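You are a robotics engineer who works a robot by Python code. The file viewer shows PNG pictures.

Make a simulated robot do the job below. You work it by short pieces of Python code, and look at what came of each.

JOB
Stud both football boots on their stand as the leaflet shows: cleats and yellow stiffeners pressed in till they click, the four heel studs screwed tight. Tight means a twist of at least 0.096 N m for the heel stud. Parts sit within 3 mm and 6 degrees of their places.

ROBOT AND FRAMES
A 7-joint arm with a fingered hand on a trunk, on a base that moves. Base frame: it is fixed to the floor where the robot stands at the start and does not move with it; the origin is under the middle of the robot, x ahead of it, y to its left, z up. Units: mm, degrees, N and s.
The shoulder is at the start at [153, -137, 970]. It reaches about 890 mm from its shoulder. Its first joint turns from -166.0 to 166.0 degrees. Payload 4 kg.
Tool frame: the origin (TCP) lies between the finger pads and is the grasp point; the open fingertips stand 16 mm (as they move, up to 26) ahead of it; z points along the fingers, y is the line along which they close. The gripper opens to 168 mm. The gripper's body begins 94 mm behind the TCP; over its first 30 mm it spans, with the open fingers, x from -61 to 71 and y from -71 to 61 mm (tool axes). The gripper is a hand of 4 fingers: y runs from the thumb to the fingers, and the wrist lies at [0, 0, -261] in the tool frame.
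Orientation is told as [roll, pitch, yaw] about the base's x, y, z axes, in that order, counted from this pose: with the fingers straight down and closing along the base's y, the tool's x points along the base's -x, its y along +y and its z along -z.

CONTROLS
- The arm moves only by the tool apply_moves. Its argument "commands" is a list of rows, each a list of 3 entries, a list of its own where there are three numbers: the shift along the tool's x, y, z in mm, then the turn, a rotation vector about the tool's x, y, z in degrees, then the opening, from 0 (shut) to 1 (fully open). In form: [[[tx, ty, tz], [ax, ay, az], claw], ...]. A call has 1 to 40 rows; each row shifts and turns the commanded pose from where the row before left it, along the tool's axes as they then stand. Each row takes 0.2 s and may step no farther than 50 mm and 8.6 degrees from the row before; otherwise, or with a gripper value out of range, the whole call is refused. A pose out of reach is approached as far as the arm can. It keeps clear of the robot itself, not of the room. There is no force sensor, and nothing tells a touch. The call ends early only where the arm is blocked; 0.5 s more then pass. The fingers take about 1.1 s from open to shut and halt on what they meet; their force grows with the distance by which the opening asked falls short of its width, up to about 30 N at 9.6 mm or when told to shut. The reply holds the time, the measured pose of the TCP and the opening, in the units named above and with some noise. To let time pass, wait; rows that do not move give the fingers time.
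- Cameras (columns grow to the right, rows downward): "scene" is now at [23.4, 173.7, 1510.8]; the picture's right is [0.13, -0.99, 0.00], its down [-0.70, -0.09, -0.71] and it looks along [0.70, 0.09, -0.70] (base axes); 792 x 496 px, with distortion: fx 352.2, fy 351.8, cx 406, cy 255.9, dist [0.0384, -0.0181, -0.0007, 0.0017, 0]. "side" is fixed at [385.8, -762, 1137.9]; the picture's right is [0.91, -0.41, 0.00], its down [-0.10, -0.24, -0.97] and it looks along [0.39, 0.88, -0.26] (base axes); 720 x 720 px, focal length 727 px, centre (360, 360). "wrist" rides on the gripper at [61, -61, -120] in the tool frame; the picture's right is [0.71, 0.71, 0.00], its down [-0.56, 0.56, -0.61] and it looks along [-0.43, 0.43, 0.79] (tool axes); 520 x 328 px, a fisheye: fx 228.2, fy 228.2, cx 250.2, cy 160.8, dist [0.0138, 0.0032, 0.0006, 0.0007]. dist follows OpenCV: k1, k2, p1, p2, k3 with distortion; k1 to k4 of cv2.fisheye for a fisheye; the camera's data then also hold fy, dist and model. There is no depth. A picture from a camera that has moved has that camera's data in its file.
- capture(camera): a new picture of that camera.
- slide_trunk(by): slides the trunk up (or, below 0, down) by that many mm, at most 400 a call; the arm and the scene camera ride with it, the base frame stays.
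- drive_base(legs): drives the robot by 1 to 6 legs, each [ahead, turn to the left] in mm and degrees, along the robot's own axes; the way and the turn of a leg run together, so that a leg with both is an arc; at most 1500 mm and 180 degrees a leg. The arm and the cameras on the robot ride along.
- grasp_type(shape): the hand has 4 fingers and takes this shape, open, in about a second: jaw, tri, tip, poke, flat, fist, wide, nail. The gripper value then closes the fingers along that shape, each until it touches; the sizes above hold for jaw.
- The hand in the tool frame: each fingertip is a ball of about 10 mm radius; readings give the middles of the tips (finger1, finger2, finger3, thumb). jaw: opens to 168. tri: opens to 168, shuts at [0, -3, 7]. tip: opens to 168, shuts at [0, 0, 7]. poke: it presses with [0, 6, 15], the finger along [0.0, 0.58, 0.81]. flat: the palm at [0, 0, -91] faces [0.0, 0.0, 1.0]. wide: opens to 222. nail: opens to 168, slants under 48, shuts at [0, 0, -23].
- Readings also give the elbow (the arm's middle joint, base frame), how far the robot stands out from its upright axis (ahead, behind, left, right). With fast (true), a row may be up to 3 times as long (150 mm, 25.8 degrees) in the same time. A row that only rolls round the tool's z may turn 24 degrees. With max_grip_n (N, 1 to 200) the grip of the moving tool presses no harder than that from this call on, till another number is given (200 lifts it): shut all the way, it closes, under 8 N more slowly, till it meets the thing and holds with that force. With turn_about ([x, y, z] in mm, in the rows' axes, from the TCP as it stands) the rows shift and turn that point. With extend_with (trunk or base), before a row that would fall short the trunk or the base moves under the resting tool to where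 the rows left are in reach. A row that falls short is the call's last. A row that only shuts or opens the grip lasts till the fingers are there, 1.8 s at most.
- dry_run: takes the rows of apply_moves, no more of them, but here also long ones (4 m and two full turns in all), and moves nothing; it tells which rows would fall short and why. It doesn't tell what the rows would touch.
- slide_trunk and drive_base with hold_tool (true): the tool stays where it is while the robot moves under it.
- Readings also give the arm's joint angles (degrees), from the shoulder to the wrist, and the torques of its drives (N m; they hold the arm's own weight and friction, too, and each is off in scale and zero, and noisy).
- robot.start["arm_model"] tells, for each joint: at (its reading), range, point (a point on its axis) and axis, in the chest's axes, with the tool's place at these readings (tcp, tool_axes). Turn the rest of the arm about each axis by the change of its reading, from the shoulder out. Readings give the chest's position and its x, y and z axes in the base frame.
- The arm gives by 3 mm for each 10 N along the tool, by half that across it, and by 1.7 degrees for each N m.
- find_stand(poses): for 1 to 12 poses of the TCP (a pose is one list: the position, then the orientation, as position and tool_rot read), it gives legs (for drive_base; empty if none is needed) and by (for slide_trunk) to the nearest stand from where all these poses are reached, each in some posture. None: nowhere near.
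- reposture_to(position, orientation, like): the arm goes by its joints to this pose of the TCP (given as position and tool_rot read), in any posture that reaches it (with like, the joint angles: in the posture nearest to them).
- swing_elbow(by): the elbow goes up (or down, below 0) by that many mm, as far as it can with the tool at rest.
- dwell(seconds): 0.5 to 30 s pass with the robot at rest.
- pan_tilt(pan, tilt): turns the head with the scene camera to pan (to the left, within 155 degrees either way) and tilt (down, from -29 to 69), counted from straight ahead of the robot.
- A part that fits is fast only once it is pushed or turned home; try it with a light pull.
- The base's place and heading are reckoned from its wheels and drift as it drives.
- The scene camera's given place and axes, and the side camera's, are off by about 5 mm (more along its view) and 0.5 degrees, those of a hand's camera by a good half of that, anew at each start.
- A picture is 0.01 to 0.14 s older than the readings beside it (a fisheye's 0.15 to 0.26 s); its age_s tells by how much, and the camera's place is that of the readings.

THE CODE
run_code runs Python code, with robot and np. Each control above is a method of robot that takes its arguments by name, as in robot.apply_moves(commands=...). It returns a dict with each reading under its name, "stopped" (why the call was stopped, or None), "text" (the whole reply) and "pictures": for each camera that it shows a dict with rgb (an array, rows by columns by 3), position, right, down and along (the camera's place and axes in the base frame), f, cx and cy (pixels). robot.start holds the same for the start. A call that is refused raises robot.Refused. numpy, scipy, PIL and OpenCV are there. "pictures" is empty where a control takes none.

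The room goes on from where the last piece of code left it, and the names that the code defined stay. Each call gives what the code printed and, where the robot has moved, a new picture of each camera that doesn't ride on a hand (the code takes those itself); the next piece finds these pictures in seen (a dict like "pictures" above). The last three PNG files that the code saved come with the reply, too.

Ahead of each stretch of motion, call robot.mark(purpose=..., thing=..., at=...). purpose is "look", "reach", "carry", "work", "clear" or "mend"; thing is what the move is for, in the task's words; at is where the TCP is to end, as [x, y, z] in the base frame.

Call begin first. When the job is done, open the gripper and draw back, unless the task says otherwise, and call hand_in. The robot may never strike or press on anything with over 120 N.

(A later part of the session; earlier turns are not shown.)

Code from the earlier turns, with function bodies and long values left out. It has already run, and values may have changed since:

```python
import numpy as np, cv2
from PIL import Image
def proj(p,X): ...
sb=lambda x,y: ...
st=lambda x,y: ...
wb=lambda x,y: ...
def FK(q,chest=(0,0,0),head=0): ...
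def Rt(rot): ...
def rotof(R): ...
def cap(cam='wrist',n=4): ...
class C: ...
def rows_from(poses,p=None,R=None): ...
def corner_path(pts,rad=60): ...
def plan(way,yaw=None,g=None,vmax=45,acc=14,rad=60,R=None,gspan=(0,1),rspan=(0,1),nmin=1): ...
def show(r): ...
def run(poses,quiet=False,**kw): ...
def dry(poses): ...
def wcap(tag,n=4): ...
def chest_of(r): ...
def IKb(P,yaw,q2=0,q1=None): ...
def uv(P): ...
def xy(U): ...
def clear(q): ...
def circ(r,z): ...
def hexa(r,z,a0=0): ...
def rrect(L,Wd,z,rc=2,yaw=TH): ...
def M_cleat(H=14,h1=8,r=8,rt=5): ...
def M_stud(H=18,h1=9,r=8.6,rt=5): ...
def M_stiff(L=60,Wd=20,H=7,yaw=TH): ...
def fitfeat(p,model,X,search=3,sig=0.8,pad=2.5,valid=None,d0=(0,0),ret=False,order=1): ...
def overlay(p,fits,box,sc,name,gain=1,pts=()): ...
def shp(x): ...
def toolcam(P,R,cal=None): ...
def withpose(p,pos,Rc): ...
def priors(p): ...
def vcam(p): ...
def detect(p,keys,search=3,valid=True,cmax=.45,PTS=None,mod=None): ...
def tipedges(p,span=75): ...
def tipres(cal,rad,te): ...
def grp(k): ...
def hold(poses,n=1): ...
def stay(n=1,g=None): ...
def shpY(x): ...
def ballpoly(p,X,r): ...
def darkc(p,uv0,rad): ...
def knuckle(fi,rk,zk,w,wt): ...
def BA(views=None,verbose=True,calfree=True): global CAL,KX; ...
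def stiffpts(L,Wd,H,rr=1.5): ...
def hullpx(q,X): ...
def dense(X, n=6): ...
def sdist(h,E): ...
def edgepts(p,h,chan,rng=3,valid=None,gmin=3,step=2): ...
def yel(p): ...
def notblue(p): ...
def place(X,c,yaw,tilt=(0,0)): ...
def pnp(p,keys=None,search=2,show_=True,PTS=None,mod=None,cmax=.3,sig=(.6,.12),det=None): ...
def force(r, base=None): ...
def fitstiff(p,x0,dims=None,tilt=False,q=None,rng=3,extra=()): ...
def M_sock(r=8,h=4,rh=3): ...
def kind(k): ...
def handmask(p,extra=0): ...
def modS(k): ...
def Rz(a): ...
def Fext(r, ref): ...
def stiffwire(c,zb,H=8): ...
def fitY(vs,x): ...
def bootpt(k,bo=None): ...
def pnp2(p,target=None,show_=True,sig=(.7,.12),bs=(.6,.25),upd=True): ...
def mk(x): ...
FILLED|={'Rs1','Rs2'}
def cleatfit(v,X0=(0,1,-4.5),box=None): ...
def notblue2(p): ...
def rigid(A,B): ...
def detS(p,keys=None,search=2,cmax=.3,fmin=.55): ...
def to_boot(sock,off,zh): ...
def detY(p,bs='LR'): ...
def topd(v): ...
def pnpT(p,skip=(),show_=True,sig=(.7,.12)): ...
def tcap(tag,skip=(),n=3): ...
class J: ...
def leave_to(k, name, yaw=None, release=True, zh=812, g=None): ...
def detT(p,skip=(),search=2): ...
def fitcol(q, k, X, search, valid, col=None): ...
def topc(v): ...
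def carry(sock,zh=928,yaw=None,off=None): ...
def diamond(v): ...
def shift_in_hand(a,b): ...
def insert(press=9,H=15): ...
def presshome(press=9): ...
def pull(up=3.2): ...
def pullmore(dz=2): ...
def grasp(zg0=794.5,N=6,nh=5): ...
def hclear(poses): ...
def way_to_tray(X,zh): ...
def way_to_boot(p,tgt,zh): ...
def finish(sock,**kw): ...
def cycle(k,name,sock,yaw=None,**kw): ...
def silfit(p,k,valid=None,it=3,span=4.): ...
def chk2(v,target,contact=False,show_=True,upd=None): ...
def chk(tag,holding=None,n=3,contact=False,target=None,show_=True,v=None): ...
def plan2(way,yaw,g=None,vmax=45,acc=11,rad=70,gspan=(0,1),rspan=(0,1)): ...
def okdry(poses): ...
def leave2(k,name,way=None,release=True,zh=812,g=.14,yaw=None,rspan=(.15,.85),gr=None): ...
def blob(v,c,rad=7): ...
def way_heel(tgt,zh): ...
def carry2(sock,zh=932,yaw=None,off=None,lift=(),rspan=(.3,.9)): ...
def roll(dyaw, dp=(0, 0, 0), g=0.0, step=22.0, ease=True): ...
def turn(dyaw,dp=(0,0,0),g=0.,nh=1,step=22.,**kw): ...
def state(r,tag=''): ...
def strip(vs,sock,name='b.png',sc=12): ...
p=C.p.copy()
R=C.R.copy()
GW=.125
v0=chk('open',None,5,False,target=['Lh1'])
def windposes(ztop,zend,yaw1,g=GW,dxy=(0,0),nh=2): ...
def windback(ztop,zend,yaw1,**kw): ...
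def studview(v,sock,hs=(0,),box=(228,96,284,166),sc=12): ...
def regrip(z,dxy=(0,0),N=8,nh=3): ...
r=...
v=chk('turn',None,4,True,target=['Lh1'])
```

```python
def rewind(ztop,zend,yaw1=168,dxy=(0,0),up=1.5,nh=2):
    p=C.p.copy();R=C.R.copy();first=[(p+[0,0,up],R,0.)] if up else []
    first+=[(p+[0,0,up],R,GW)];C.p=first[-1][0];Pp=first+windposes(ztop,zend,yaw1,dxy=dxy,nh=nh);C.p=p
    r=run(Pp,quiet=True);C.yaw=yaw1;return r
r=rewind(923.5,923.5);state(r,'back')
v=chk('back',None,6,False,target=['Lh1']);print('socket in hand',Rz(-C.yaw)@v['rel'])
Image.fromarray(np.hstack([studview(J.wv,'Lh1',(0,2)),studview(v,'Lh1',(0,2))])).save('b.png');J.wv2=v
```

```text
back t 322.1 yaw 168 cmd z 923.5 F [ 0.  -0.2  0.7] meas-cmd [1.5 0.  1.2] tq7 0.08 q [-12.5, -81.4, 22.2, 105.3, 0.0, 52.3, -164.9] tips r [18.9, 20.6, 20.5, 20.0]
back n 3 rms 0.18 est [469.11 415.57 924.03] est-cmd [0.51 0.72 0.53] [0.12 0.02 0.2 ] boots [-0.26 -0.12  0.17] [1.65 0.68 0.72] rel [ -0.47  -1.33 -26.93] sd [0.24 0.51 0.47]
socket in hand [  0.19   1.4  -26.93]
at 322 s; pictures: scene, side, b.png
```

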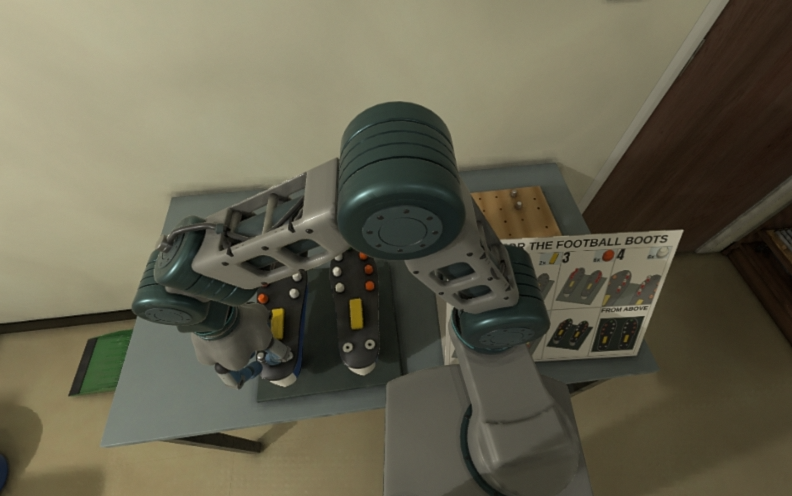

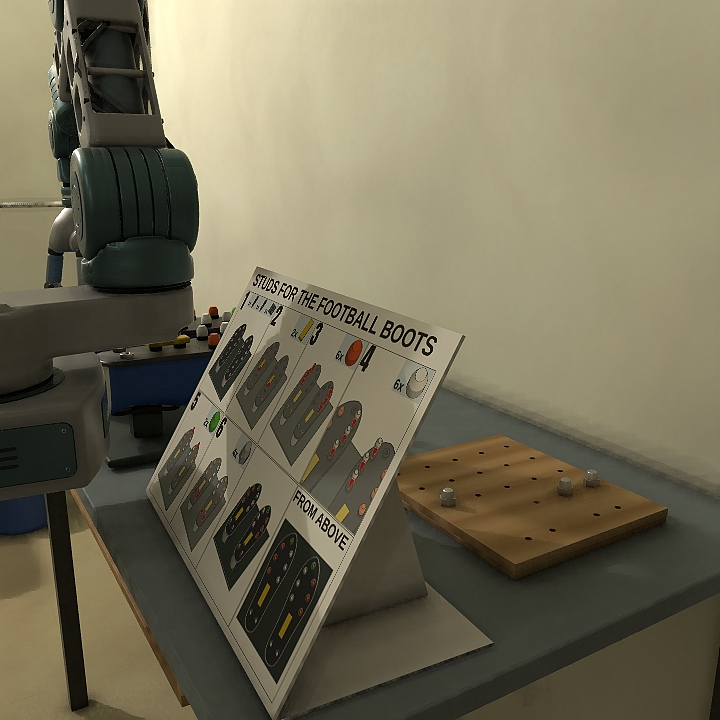

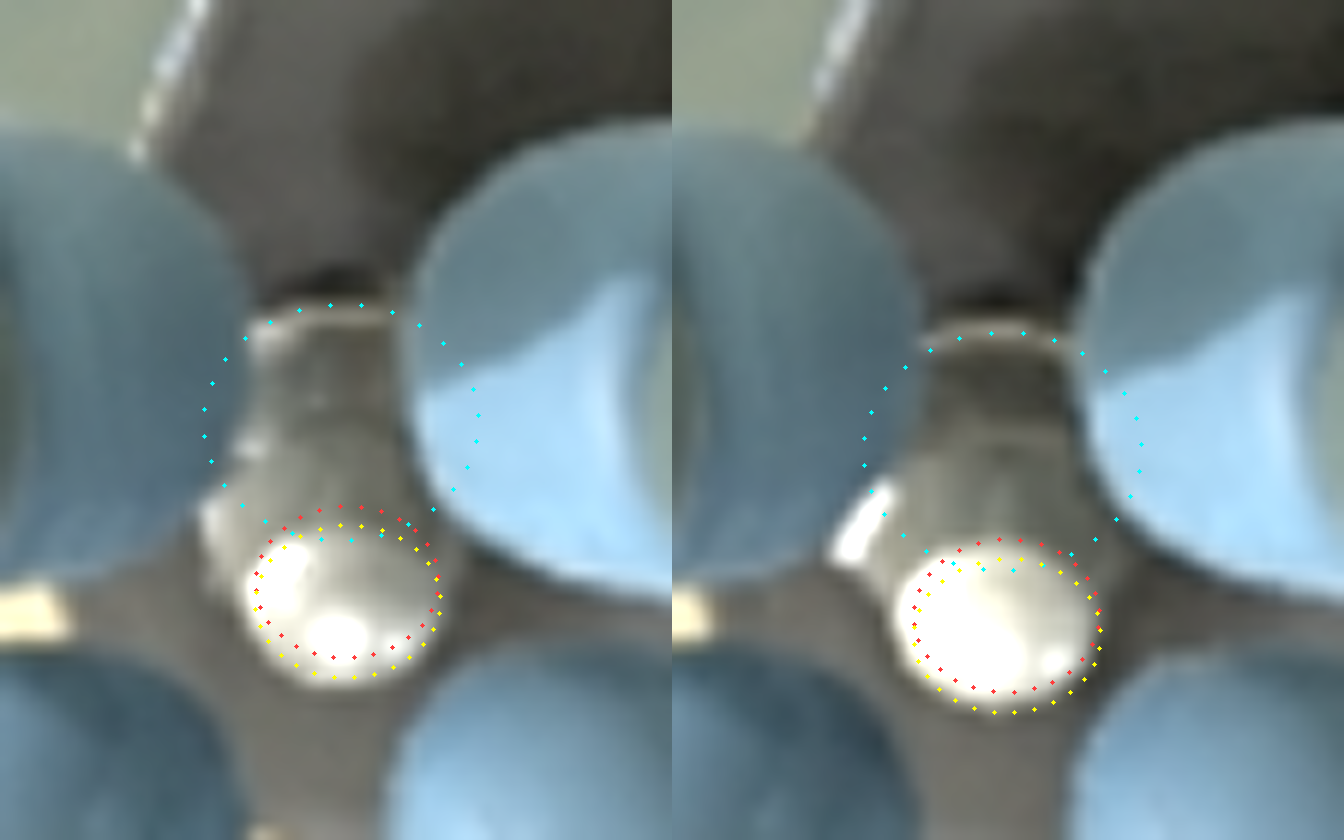

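```python
robot.mark(purpose='work',thing='heel stud',at=[float(C.p[0]),float(C.p[1]),919.5])
r=regrip(919.8,(-.6,-.6),N=15,nh=2);state(r,'grip')
for d in (-66,-88,-88,-88):
    r=turn(d,(0,0,-.15),nh=1);state(r)
    if abs(r['joint torques'][6]-.04)>.1: break
r=robot.dwell(seconds=.5);state(r,'rest')
v=chk('turn',None,4,True,target=['Lh1']);print('socket in hand',Rz(-C.yaw)@v['rel']);Image.fromarray(studview(v,'Lh1',(0,2))).save('b.png')
```

```text
grip t 324.0 yaw 168 cmd z 919.8 F [ 0.  -0.9  4.5] meas-cmd [-1.2  0.7  2. ] tq7 0.06 q [-12.5, -81.6, 22.4, 105.7, 0.0, 51.7, -164.5] tips r [14.9, 13.1, 12.9, 13.6]
 t 325.2 yaw 102 cmd z 919.6 F [0.3 1.3 5.1] meas-cmd [1.2 0.5 2.6] tq7 0.09 q [-9.6, -84.7, 24.6, 103.3, 0.2, 52.0, -98.4] tips r [13.7, 13.1, 12.9, 13.6]
 t 326.6 yaw 14 cmd z 919.5 F [0.6 0.8 4.8] meas-cmd [0.7 0.6 1.2] tq7 0.09 q [-11.2, -83.0, 23.2, 104.8, 0.3, 51.7, -10.3] tips r [13.7, 13.1, 12.9, 13.6]
 t 328.3 yaw -74 cmd z 919.4 F [ 0.4 -0.4  4.6] meas-cmd [ 0.4 -1.4  2. ] tq7 0.01 q [-14.5, -79.3, 21.8, 107.1, 0.1, 51.4, 77.5] tips r [13.7, 13.1, 12.9, 13.6]
 t 330.0 yaw -162 cmd z 919.2 F [-1.5 -0.4  5.2] meas-cmd [-0.2 -1.7  2.6] tq7 0.0 q [-14.2, -79.6, 21.8, 107.1, -0.1, 51.2, 165.6] tips r [13.7, 13.1, 12.9, 13.6]
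rest t 330.5 yaw -162 cmd z 919.2 F [-1.6 -0.2  4.6] meas-cmd [-0.2 -1.7  2.5] tq7 0.07 q [-14.2, -79.6, 21.9, 107.1, -0.1, 51.2, 165.5] tips r [13.7, 13.1, 12.9, 13.6]
turn n 8 rms 0.10 est [467.84 413.63 920.46] est-cmd [-0.16 -0.63  1.26] [-0.21  0.12  0.12] boots [-0.49 -0.85 -0.07] [1.87 1.02 0.79] rel [  0.59   0.37 -23.36] sd [0.27 0.43 0.53]
socket in hand [ -0.68  -0.17 -23.36]
at 330 s; pictures: scene, side, b.png
```

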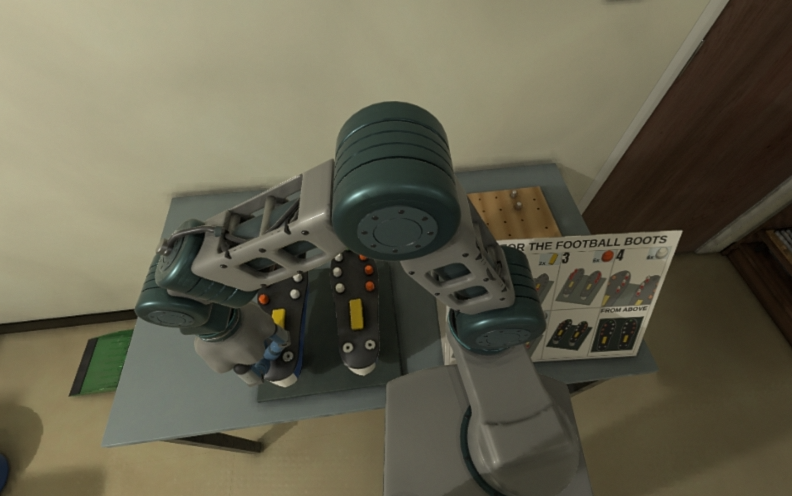

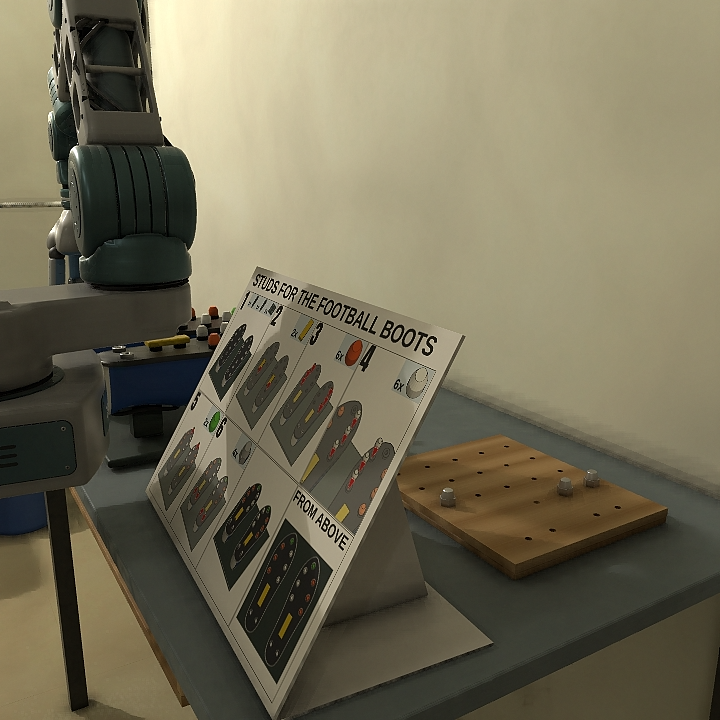

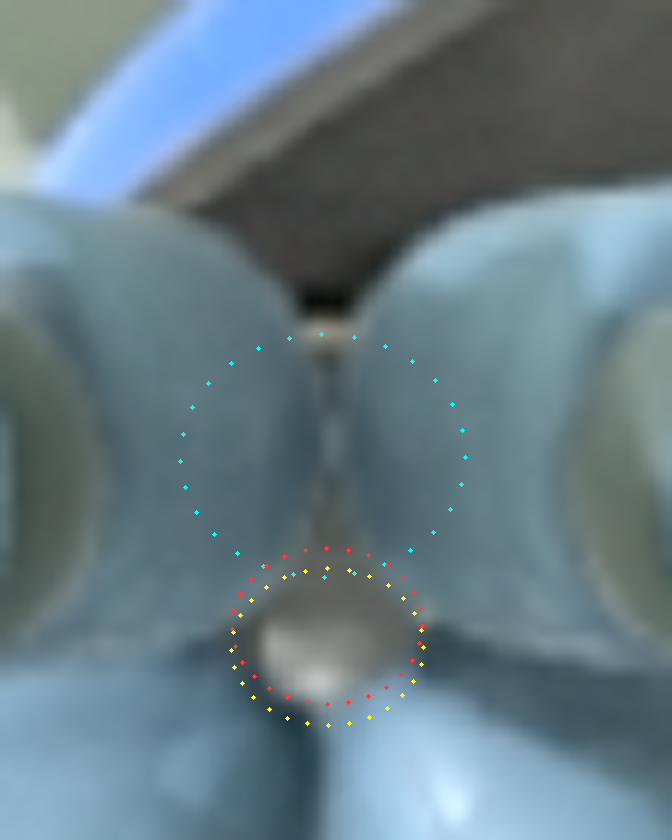

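```python
p=C.p.copy();R=C.R.copy()
r=run([(p+[0,0,1.5],R,0.),(p+[0,0,1.5],R,GW)]+[(np.r_[p[:2],924.4],R,GW)]*3,quiet=True);state(r,'open')
v=chk('open',None,8,False,target=['Lh1']);print('socket in hand',Rz(-C.yaw)@v['rel']);v3=v
Image.fromarray(np.hstack([studview(v0,'Lh1',(0,2)),studview(v,'Lh1',(0,2))])).save('b.png')
D=cap('side',8);Image.fromarray(np.clip(cv2.resize(D['rgbf'][400:600,150:300],None,fx=6,fy=6,interpolation=cv2.INTER_CUBIC)*1.7,0,255).astype(np.uint8)).save('a.png')
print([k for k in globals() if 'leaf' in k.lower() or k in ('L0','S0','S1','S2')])
```

```text
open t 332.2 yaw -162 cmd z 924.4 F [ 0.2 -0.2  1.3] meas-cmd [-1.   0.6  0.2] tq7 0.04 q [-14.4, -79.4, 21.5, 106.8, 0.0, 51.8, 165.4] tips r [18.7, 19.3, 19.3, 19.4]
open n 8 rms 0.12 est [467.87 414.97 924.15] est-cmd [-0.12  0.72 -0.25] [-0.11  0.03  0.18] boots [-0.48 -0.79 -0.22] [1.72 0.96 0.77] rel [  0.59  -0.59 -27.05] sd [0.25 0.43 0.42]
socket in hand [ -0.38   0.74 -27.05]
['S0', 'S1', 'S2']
at 332 s; pictures: scene, side, b.png, a.png
```

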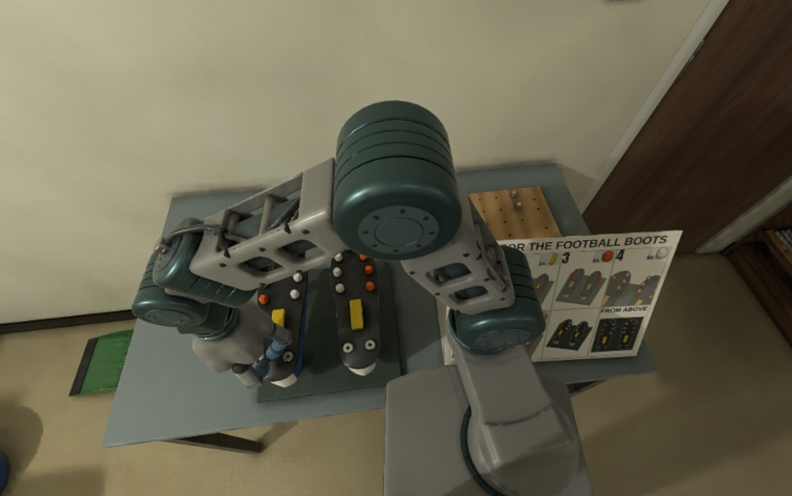

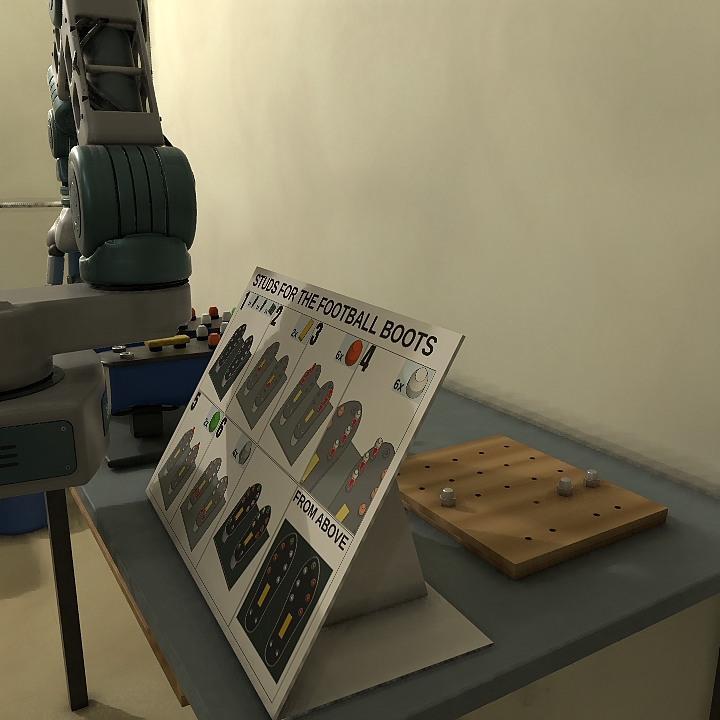

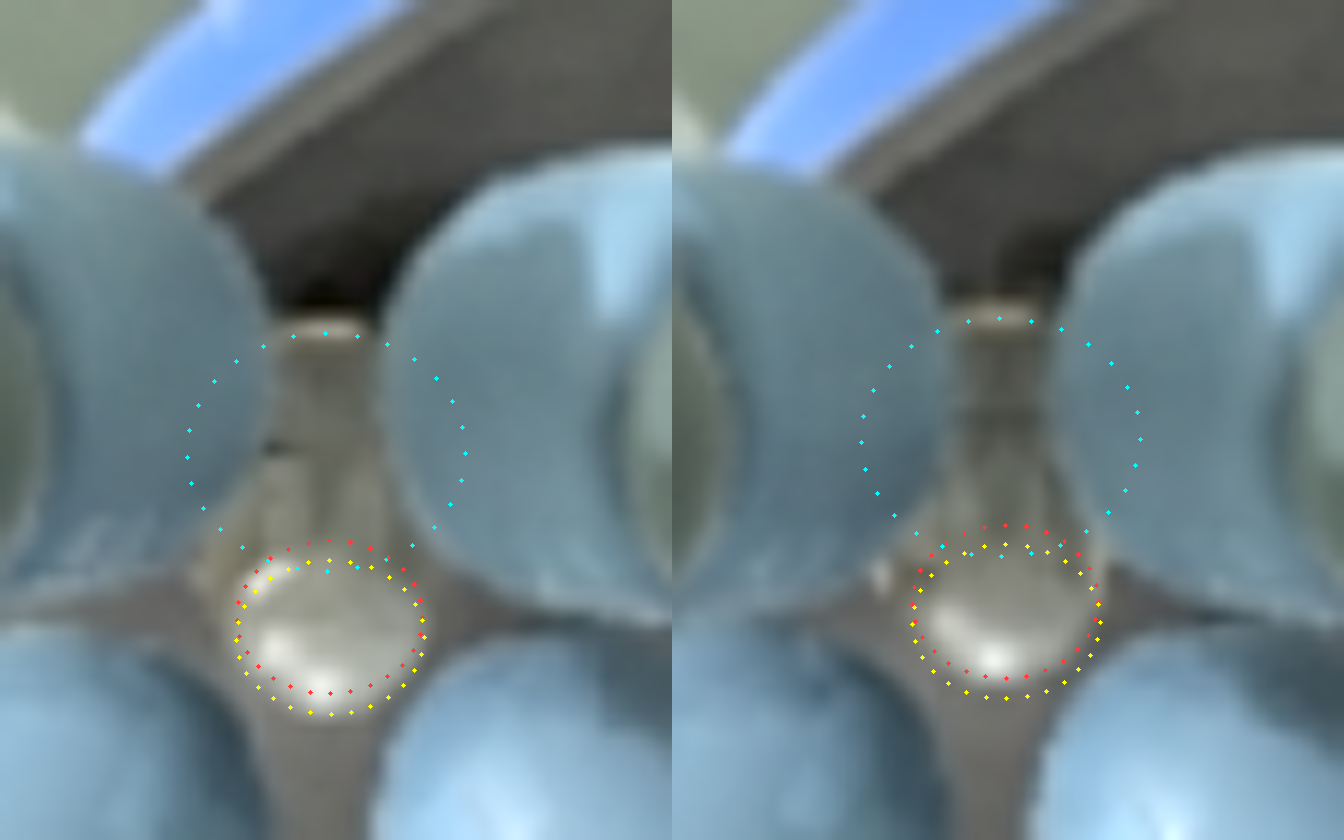

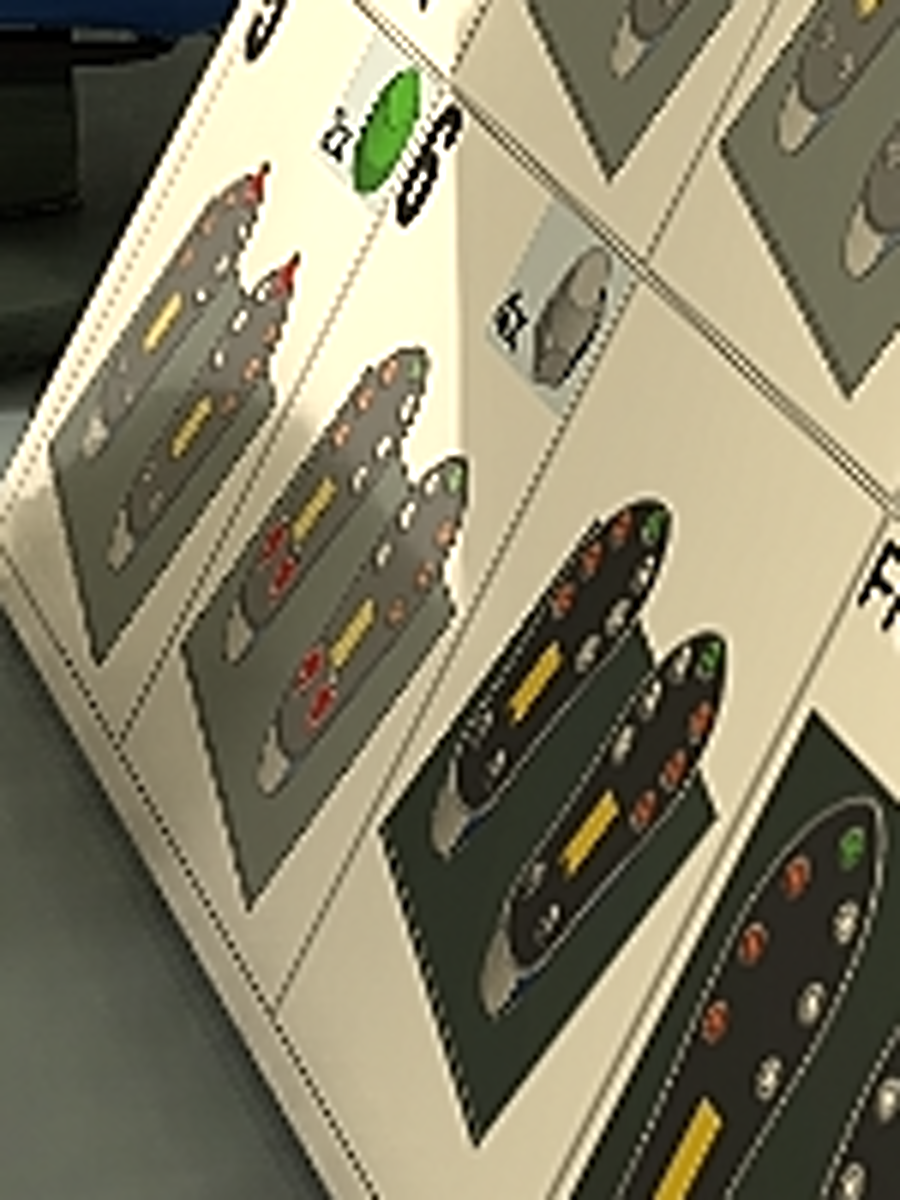

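```python
robot.mark(purpose='work',thing='heel stud',at=[float(C.p[0]),float(C.p[1]),919.])
Pp=windposes(924.4,922,168,nh=0);p=np.r_[Pp[-1][0][:2],919.2];R=Pp[-1][1]
r=run(Pp+[(p,R,GW)]+[(p,R,0.)]*2,quiet=True,max_grip_n=15);C.yaw=168;state(r,'grip')
def tq(r): return r['joint torques'][6]-.04
for d in (-66,-66,-66,-66,-66):
    r=turn(d,(0,0,-.1),nh=1);state(r);print('   rot',r['tool_rot'])
    if abs(tq(r))>.09: break
r=robot.dwell(seconds=.5);state(r,'rest')
v=chk('turn',None,4,True,target=['Lh1']);print('socket in hand',Rz(-C.yaw)@v['rel']);Image.fromarray(studview(v,'Lh1',(0,2))).save('b.png')
```

```text
grip t 337.3 yaw 168 cmd z 919.2 F [ 0.7 -0.3  3.9] meas-cmd [ 0.8 -1.1  2.1] tq7 0.07 q [-10.3, -83.8, 23.7, 104.0, 0.0, 52.0, -164.4] tips r [14.4, 13.0, 13.7, 14.0]
 t 338.5 yaw 102 cmd z 919.1 F [0.3 1.2 4.1] meas-cmd [ 0.  -1.8  1.5] tq7 0.1 q [-12.3, -81.9, 22.6, 105.8, 0.3, 51.4, -98.4] tips r [14.4, 13.0, 13.7, 14.0]
   rot [-0.2, 0.0, 102.0]
 t 339.7 yaw 36 cmd z 919.0 F [-0.1 -0.6  6. ] meas-cmd [ 0.  -1.6  1.2] tq7 0.05 q [-9.2, -85.1, 24.9, 103.2, 0.1, 51.8, -32.3] tips r [14.4, 13.0, 13.7, 14.0]
   rot [0.0, -0.1, 36.1]
 t 340.8 yaw -30 cmd z 918.9 F [-1.4 -0.2  3.6] meas-cmd [ 0.1 -1.5  1.5] tq7 0.09 q [-11.2, -83.0, 23.9, 104.8, 0.2, 51.3, 33.8] tips r [14.4, 13.0, 13.7, 14.0]
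   rot [0.1, 0.0, -30.1]
 t 342.0 yaw -96 cmd z 918.8 F [0.5 1.  5.1] meas-cmd [ 0.  -1.6  1.4] tq7 0.05 q [-12.8, -81.3, 22.5, 106.1, 0.2, 51.4, 99.5] tips r [14.4, 13.0, 13.7, 14.0]
   rot [0.1, 0.1, -95.9]
 t 343.1 yaw -162 cmd z 918.7 F [ 0.3 -0.4  5.1] meas-cmd [ 0.4 -0.3  2. ] tq7 0.07 q [-15.5, -78.5, 21.2, 108.1, 0.3, 50.6, 165.2] tips r [14.4, 13.0, 13.7, 14.0]
   rot [0.1, 0.3, -161.8]
rest t 343.6 yaw -162 cmd z 918.7 F [ 0.3 -0.5  5.5] meas-cmd [ 0.4 -0.3  2. ] tq7 0.04 q [-15.5, -78.5, 21.2, 108.2, 0.4, 50.6, 165.5] tips r [14.4, 13.0, 13.7, 14.0]
turn n 8 rms 0.08 est [468.24 414.15 919.55] est-cmd [ 0.24 -0.11  0.85] [-0.01 -0.21  0.04] boots [-0.39 -1.08 -0.21] [1.82 1.1  0.81] rel [  0.31  -0.08 -22.45] sd [0.27 0.42 0.53]
socket in hand [ -0.27   0.17 -22.45]
at 344 s; pictures: scene, side, b.png
```

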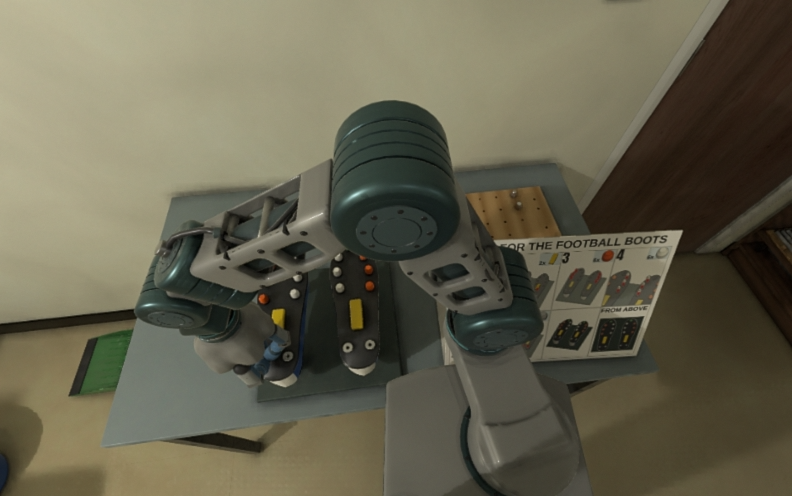

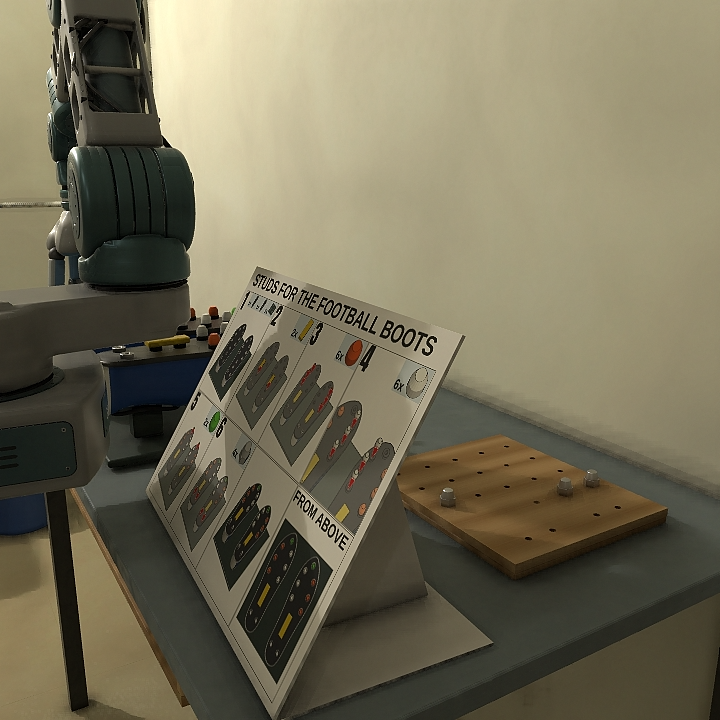

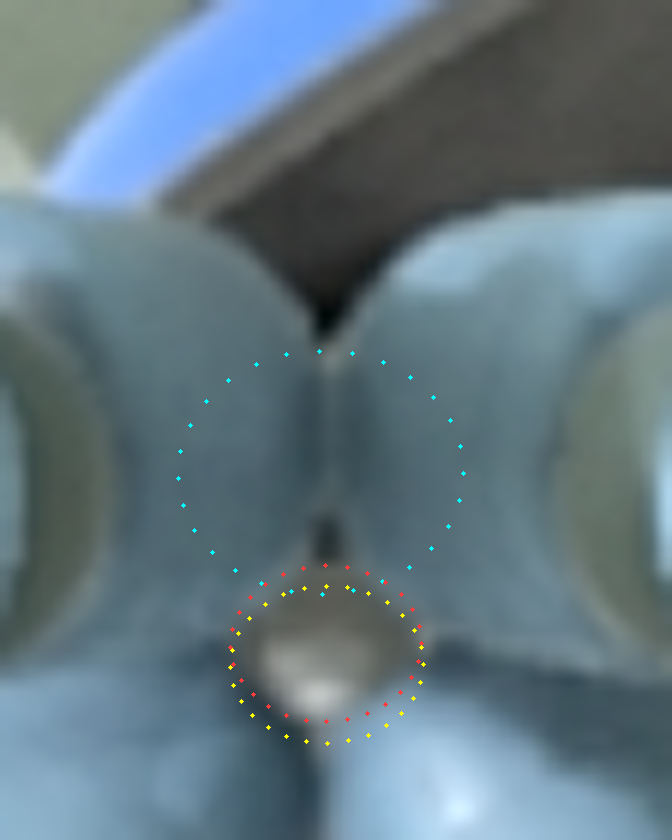

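```python
p=C.p.copy();R=C.R.copy()
r=run([(p+[0,0,1.5],R,0.),(p+[0,0,1.5],R,GW)]+[(np.r_[p[:2],924.4],R,GW)]*3,quiet=True);state(r,'open')
v=chk('open',None,8,False,target=['Lh1']);print('socket in hand',Rz(-C.yaw)@v['rel']);v4=v
def studcrop(v,sock,sc=14,gain=130,half=(22,26)):
    q=vcam(v);c=proj(q,bootpt(sock,v['bo'])+[0,0,8])[0];M=np.array([[1/sc,0,c[0]-half[0]],[0,1/sc,c[1]-half[1]]])
    im=cv2.warpAffine(v['rgbf'].astype(np.float32),M,(2*half[0]*sc,2*half[1]*sc),flags=cv2.INTER_CUBIC|cv2.WARP_INVERSE_MAP)
    return np.clip((np.clip(im,0,None)/gain)**.9*255,0,255).astype(np.uint8)
Image.fromarray(np.hstack([studcrop(w_,'Lh1',sc=13,gain=110) for w_ in (v0,v3,v4)])).save('b.png')
```

```text
open t 345.0 yaw -162 cmd z 924.4 F [ 0.2 -0.4  1.8] meas-cmd [ 0.4 -0.6  0.2] tq7 0.05 q [-15.6, -78.4, 20.6, 108.0, 0.4, 51.3, 165.2] tips r [20.3, 18.9, 19.9, 20.4]
open n 8 rms 0.07 est [468.16 414.5  924.27] est-cmd [ 0.17  0.25 -0.13] [ 0.02 -0.09  0.14] boots [-0.42 -1.18 -0.27] [1.51 0.96 0.8 ] rel [  0.37  -0.41 -27.17] sd [0.24 0.4  0.41]
socket in hand [ -0.22   0.5  -27.17]
at 345 s; pictures: scene, side, b.png
```

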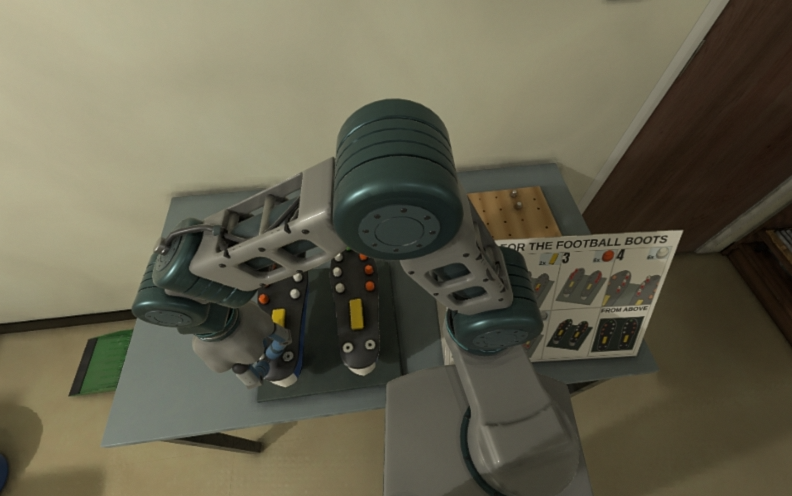

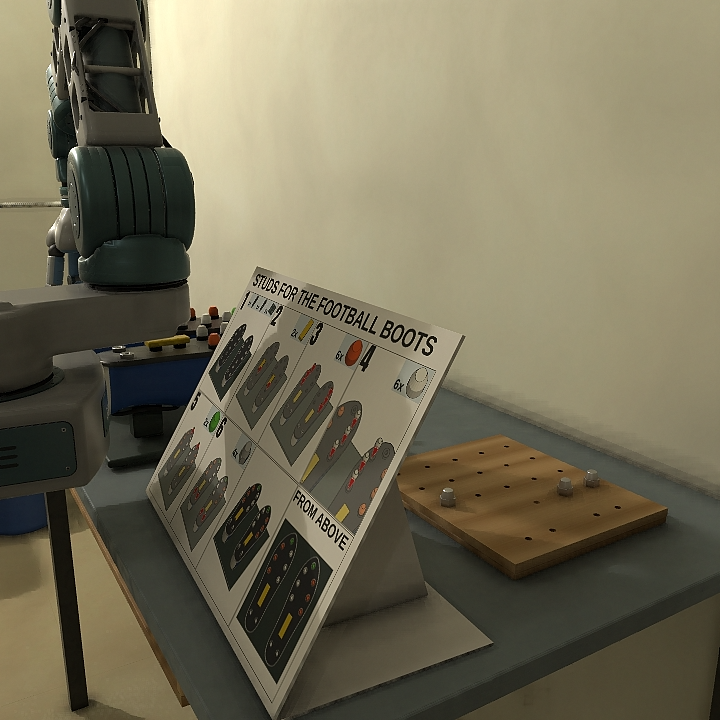

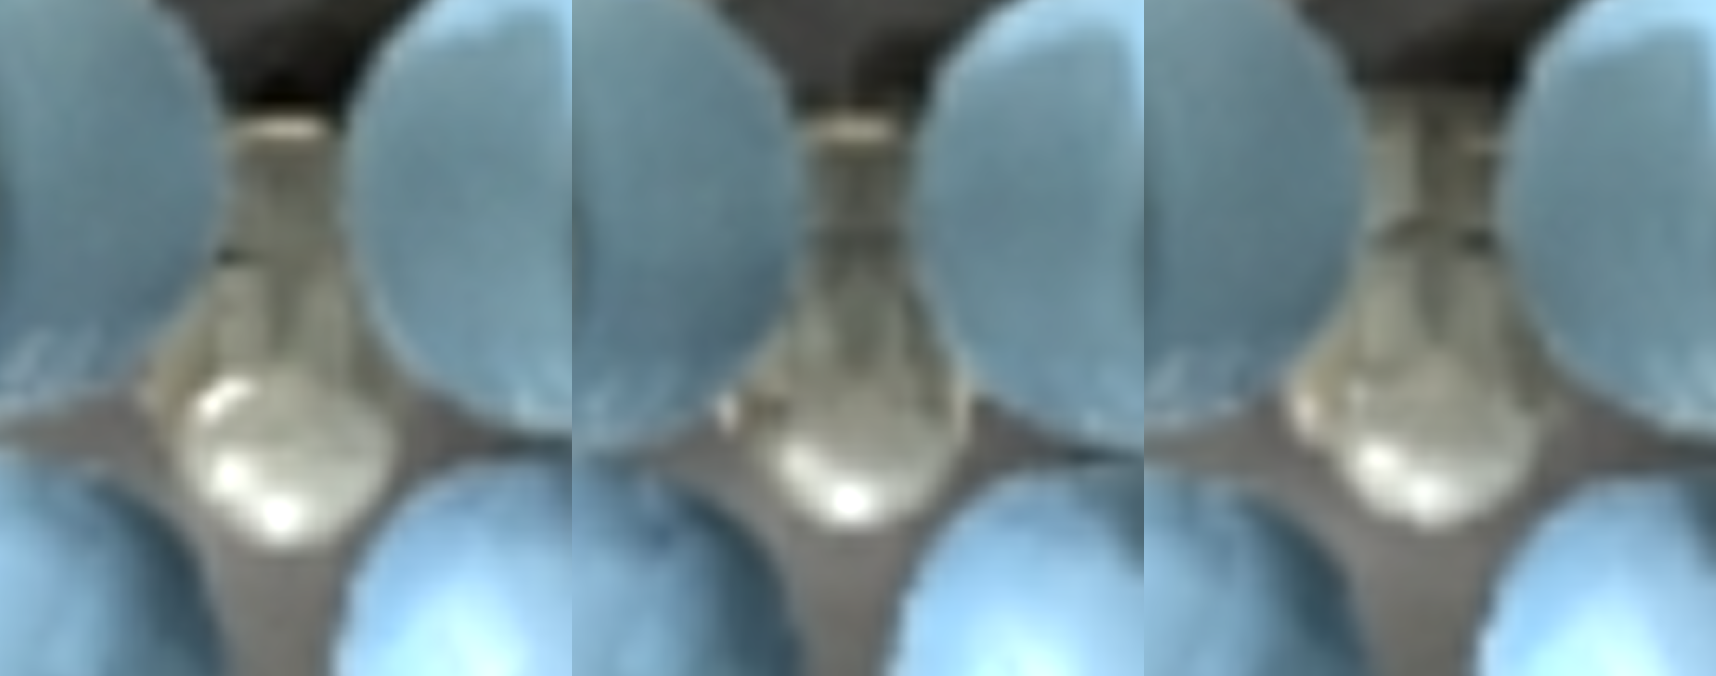

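```python
robot.mark(purpose='work',thing='heel stud',at=[float(C.p[0]),float(C.p[1]),916.])
p=C.p+[-.4,-.3,0];y1=-132.
Pp=[(np.r_[p[:2],z],Rt([0,0,y]),GW) for z,y in ((924,-154.5),(923,-147),(921,-139.5),(918,y1),(915.8,y1))];Pp+=[(Pp[-1][0],Pp[-1][1],0.)]*3
r=run(Pp,quiet=True,max_grip_n=20);C.yaw=y1;state(r,'grip')
for i in range(4):
    r=turn(-7.5,nh=0);state(r);print('   rot',r['tool_rot'],r['fingertips'])
    if abs(tq(r))>.2: break
r=robot.dwell(seconds=.5);state(r,'rest')
v=chk('turn',None,4,True,target=['Lh1']);print('socket in hand',Rz(-C.yaw)@v['rel']);Image.fromarray(studview(v,'Lh1',(0,2))).save('b.png')
```

```text
grip t 347.3 yaw -132 cmd z 915.8 F [0.8 0.  1.7] meas-cmd [-1.4  1.2  2.1] tq7 0.06 q [-15.2, -78.9, 21.6, 108.2, 0.4, 50.2, 135.5] tips r [14.5, 15.0, 15.1, 14.4]
 t 347.9 yaw -140 cmd z 915.8 F [ 0.6 -0.3  2.2] meas-cmd [-1.4  1.3  2.2] tq7 0.08 q [-15.5, -78.5, 21.5, 108.4, 0.3, 50.1, 142.7] tips r [14.5, 15.0, 15.1, 14.4]
   rot [0.1, 0.3, -139.2] [[14.5, -0.1, 6.3], [0.3, 15.0, 5.8], [-15.1, 0.1, 6.0], [0.4, -14.4, 5.2]]
 t 348.5 yaw -147 cmd z 915.8 F [ 0.4 -0.4  4.5] meas-cmd [-1.4  1.4  2.1] tq7 0.06 q [-15.8, -78.1, 21.3, 108.6, 0.2, 50.0, 150.2] tips r [14.5, 15.0, 15.1, 14.4]
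   rot [0.0, 0.2, -146.9] [[14.5, -0.1, 6.3], [0.3, 15.0, 5.8], [-15.1, 0.1, 6.0], [0.4, -14.4, 5.2]]
 t 349.1 yaw -154 cmd z 915.8 F [0.5 1.4 4.9] meas-cmd [-1.3  1.2  2.1] tq7 0.08 q [-16.0, -77.8, 21.0, 109.1, 0.1, 49.7, 157.6] tips r [14.5, 15.0, 15.1, 14.4]
   rot [-0.2, 0.2, -154.2] [[14.5, -0.1, 6.3], [0.3, 15.0, 5.8], [-15.1, 0.1, 6.0], [0.4, -14.4, 5.2]]
 t 349.6 yaw -162 cmd z 915.8 F [0.3 0.  4.6] meas-cmd [-1.3  1.3  2.1] tq7 0.07 q [-16.5, -77.2, 21.0, 109.1, 0.0, 49.8, 165.1] tips r [14.5, 15.0, 15.1, 14.4]
   rot [-0.1, 0.0, -161.7] [[14.5, -0.1, 6.3], [0.3, 15.0, 5.8], [-15.1, 0.1, 6.0], [0.4, -14.4, 5.2]]
rest t 350.1 yaw -162 cmd z 915.8 F [ 0.3 -0.1  4.8] meas-cmd [-1.2  1.3  2.1] tq7 0.05 q [-16.5, -77.2, 21.0, 109.1, 0.0, 49.8, 165.1] tips r [14.5, 15.0, 13.6, 14.4]
turn n 8 rms 0.10 est [467.6  414.69 917.22] est-cmd [-0.    0.73  1.42] [0.1  0.11 0.3 ] boots [-0.51 -1.08 -0.26] [1.44 1.02 0.77] rel [  0.84  -0.51 -20.12] sd [0.27 0.42 0.51]
socket in hand [ -0.64   0.74 -20.12]
at 350 s; pictures: scene, side, b.png
```

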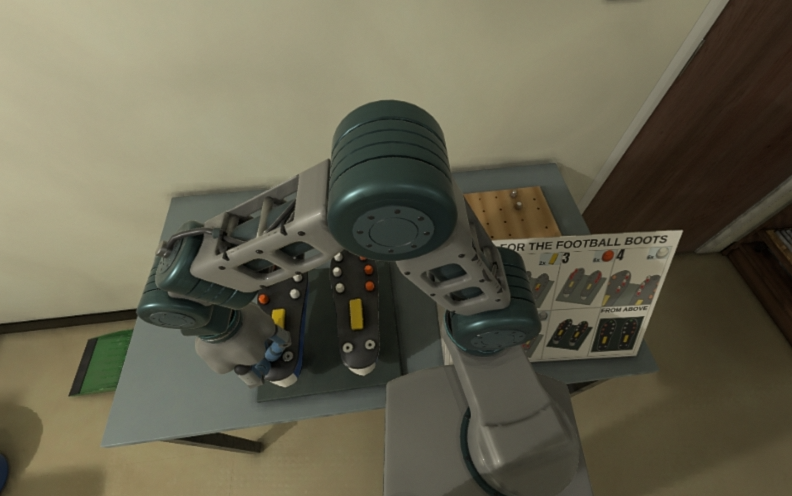

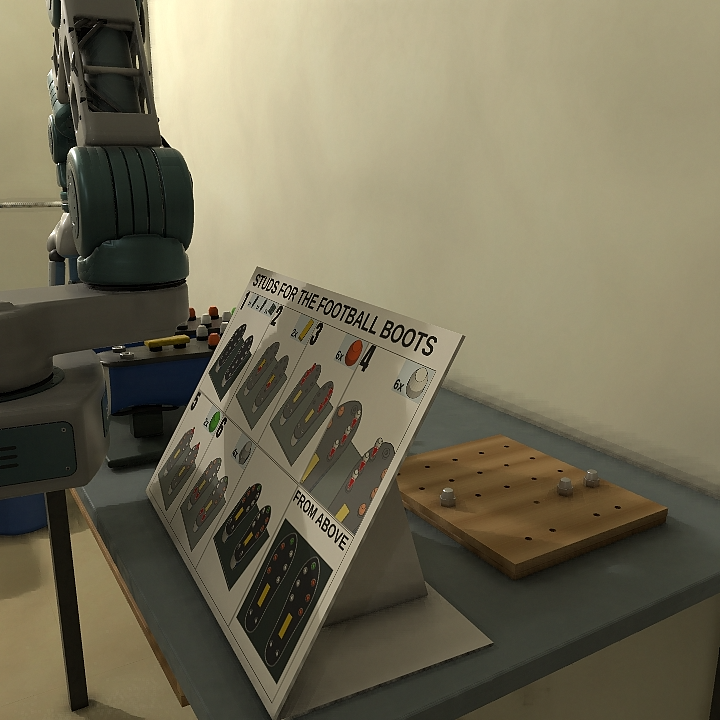

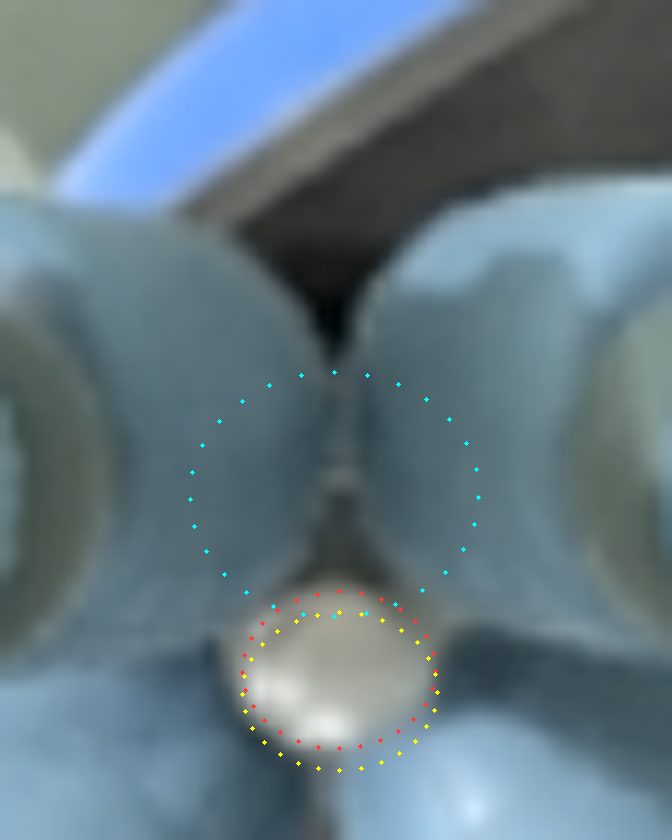

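```python
p=C.p.copy();R=C.R.copy()
r=run([(p+[0,0,1.0],R,0.),(p+[0,0,1.0],R,GW),(np.r_[p[:2],921],R,GW)]+[(np.r_[p[:2],924.4],R,GW)]*3,quiet=True);state(r,'open')
v=chk('open',None,8,False,target=['Lh1']);print('socket in hand',Rz(-C.yaw)@v['rel']);v5=v
Image.fromarray(np.hstack([studcrop(w_,'Lh1',sc=13,gain=110) for w_ in (v3,v4,v5)])).save('b.png')
```

```text
open t 352.0 yaw -162 cmd z 924.4 F [ 0.2 -0.4  2.3] meas-cmd [ 0.6 -0.4  1. ] tq7 0.04 q [-16.6, -77.1, 19.8, 108.8, 0.1, 51.3, 165.0] tips r [20.4, 20.1, 18.7, 20.4]
open n 8 rms 0.09 est [467.94 413.96 925.21] est-cmd [ 0.35 -0.    0.81] [-0.    0.    0.23] boots [-0.4  -1.28 -0.35] [1.28 0.89 0.78] rel [  0.61   0.19 -28.11] sd [0.24 0.4  0.41]
socket in hand [ -0.64   0.   -28.11]
at 352 s; pictures: scene, side, b.png
```

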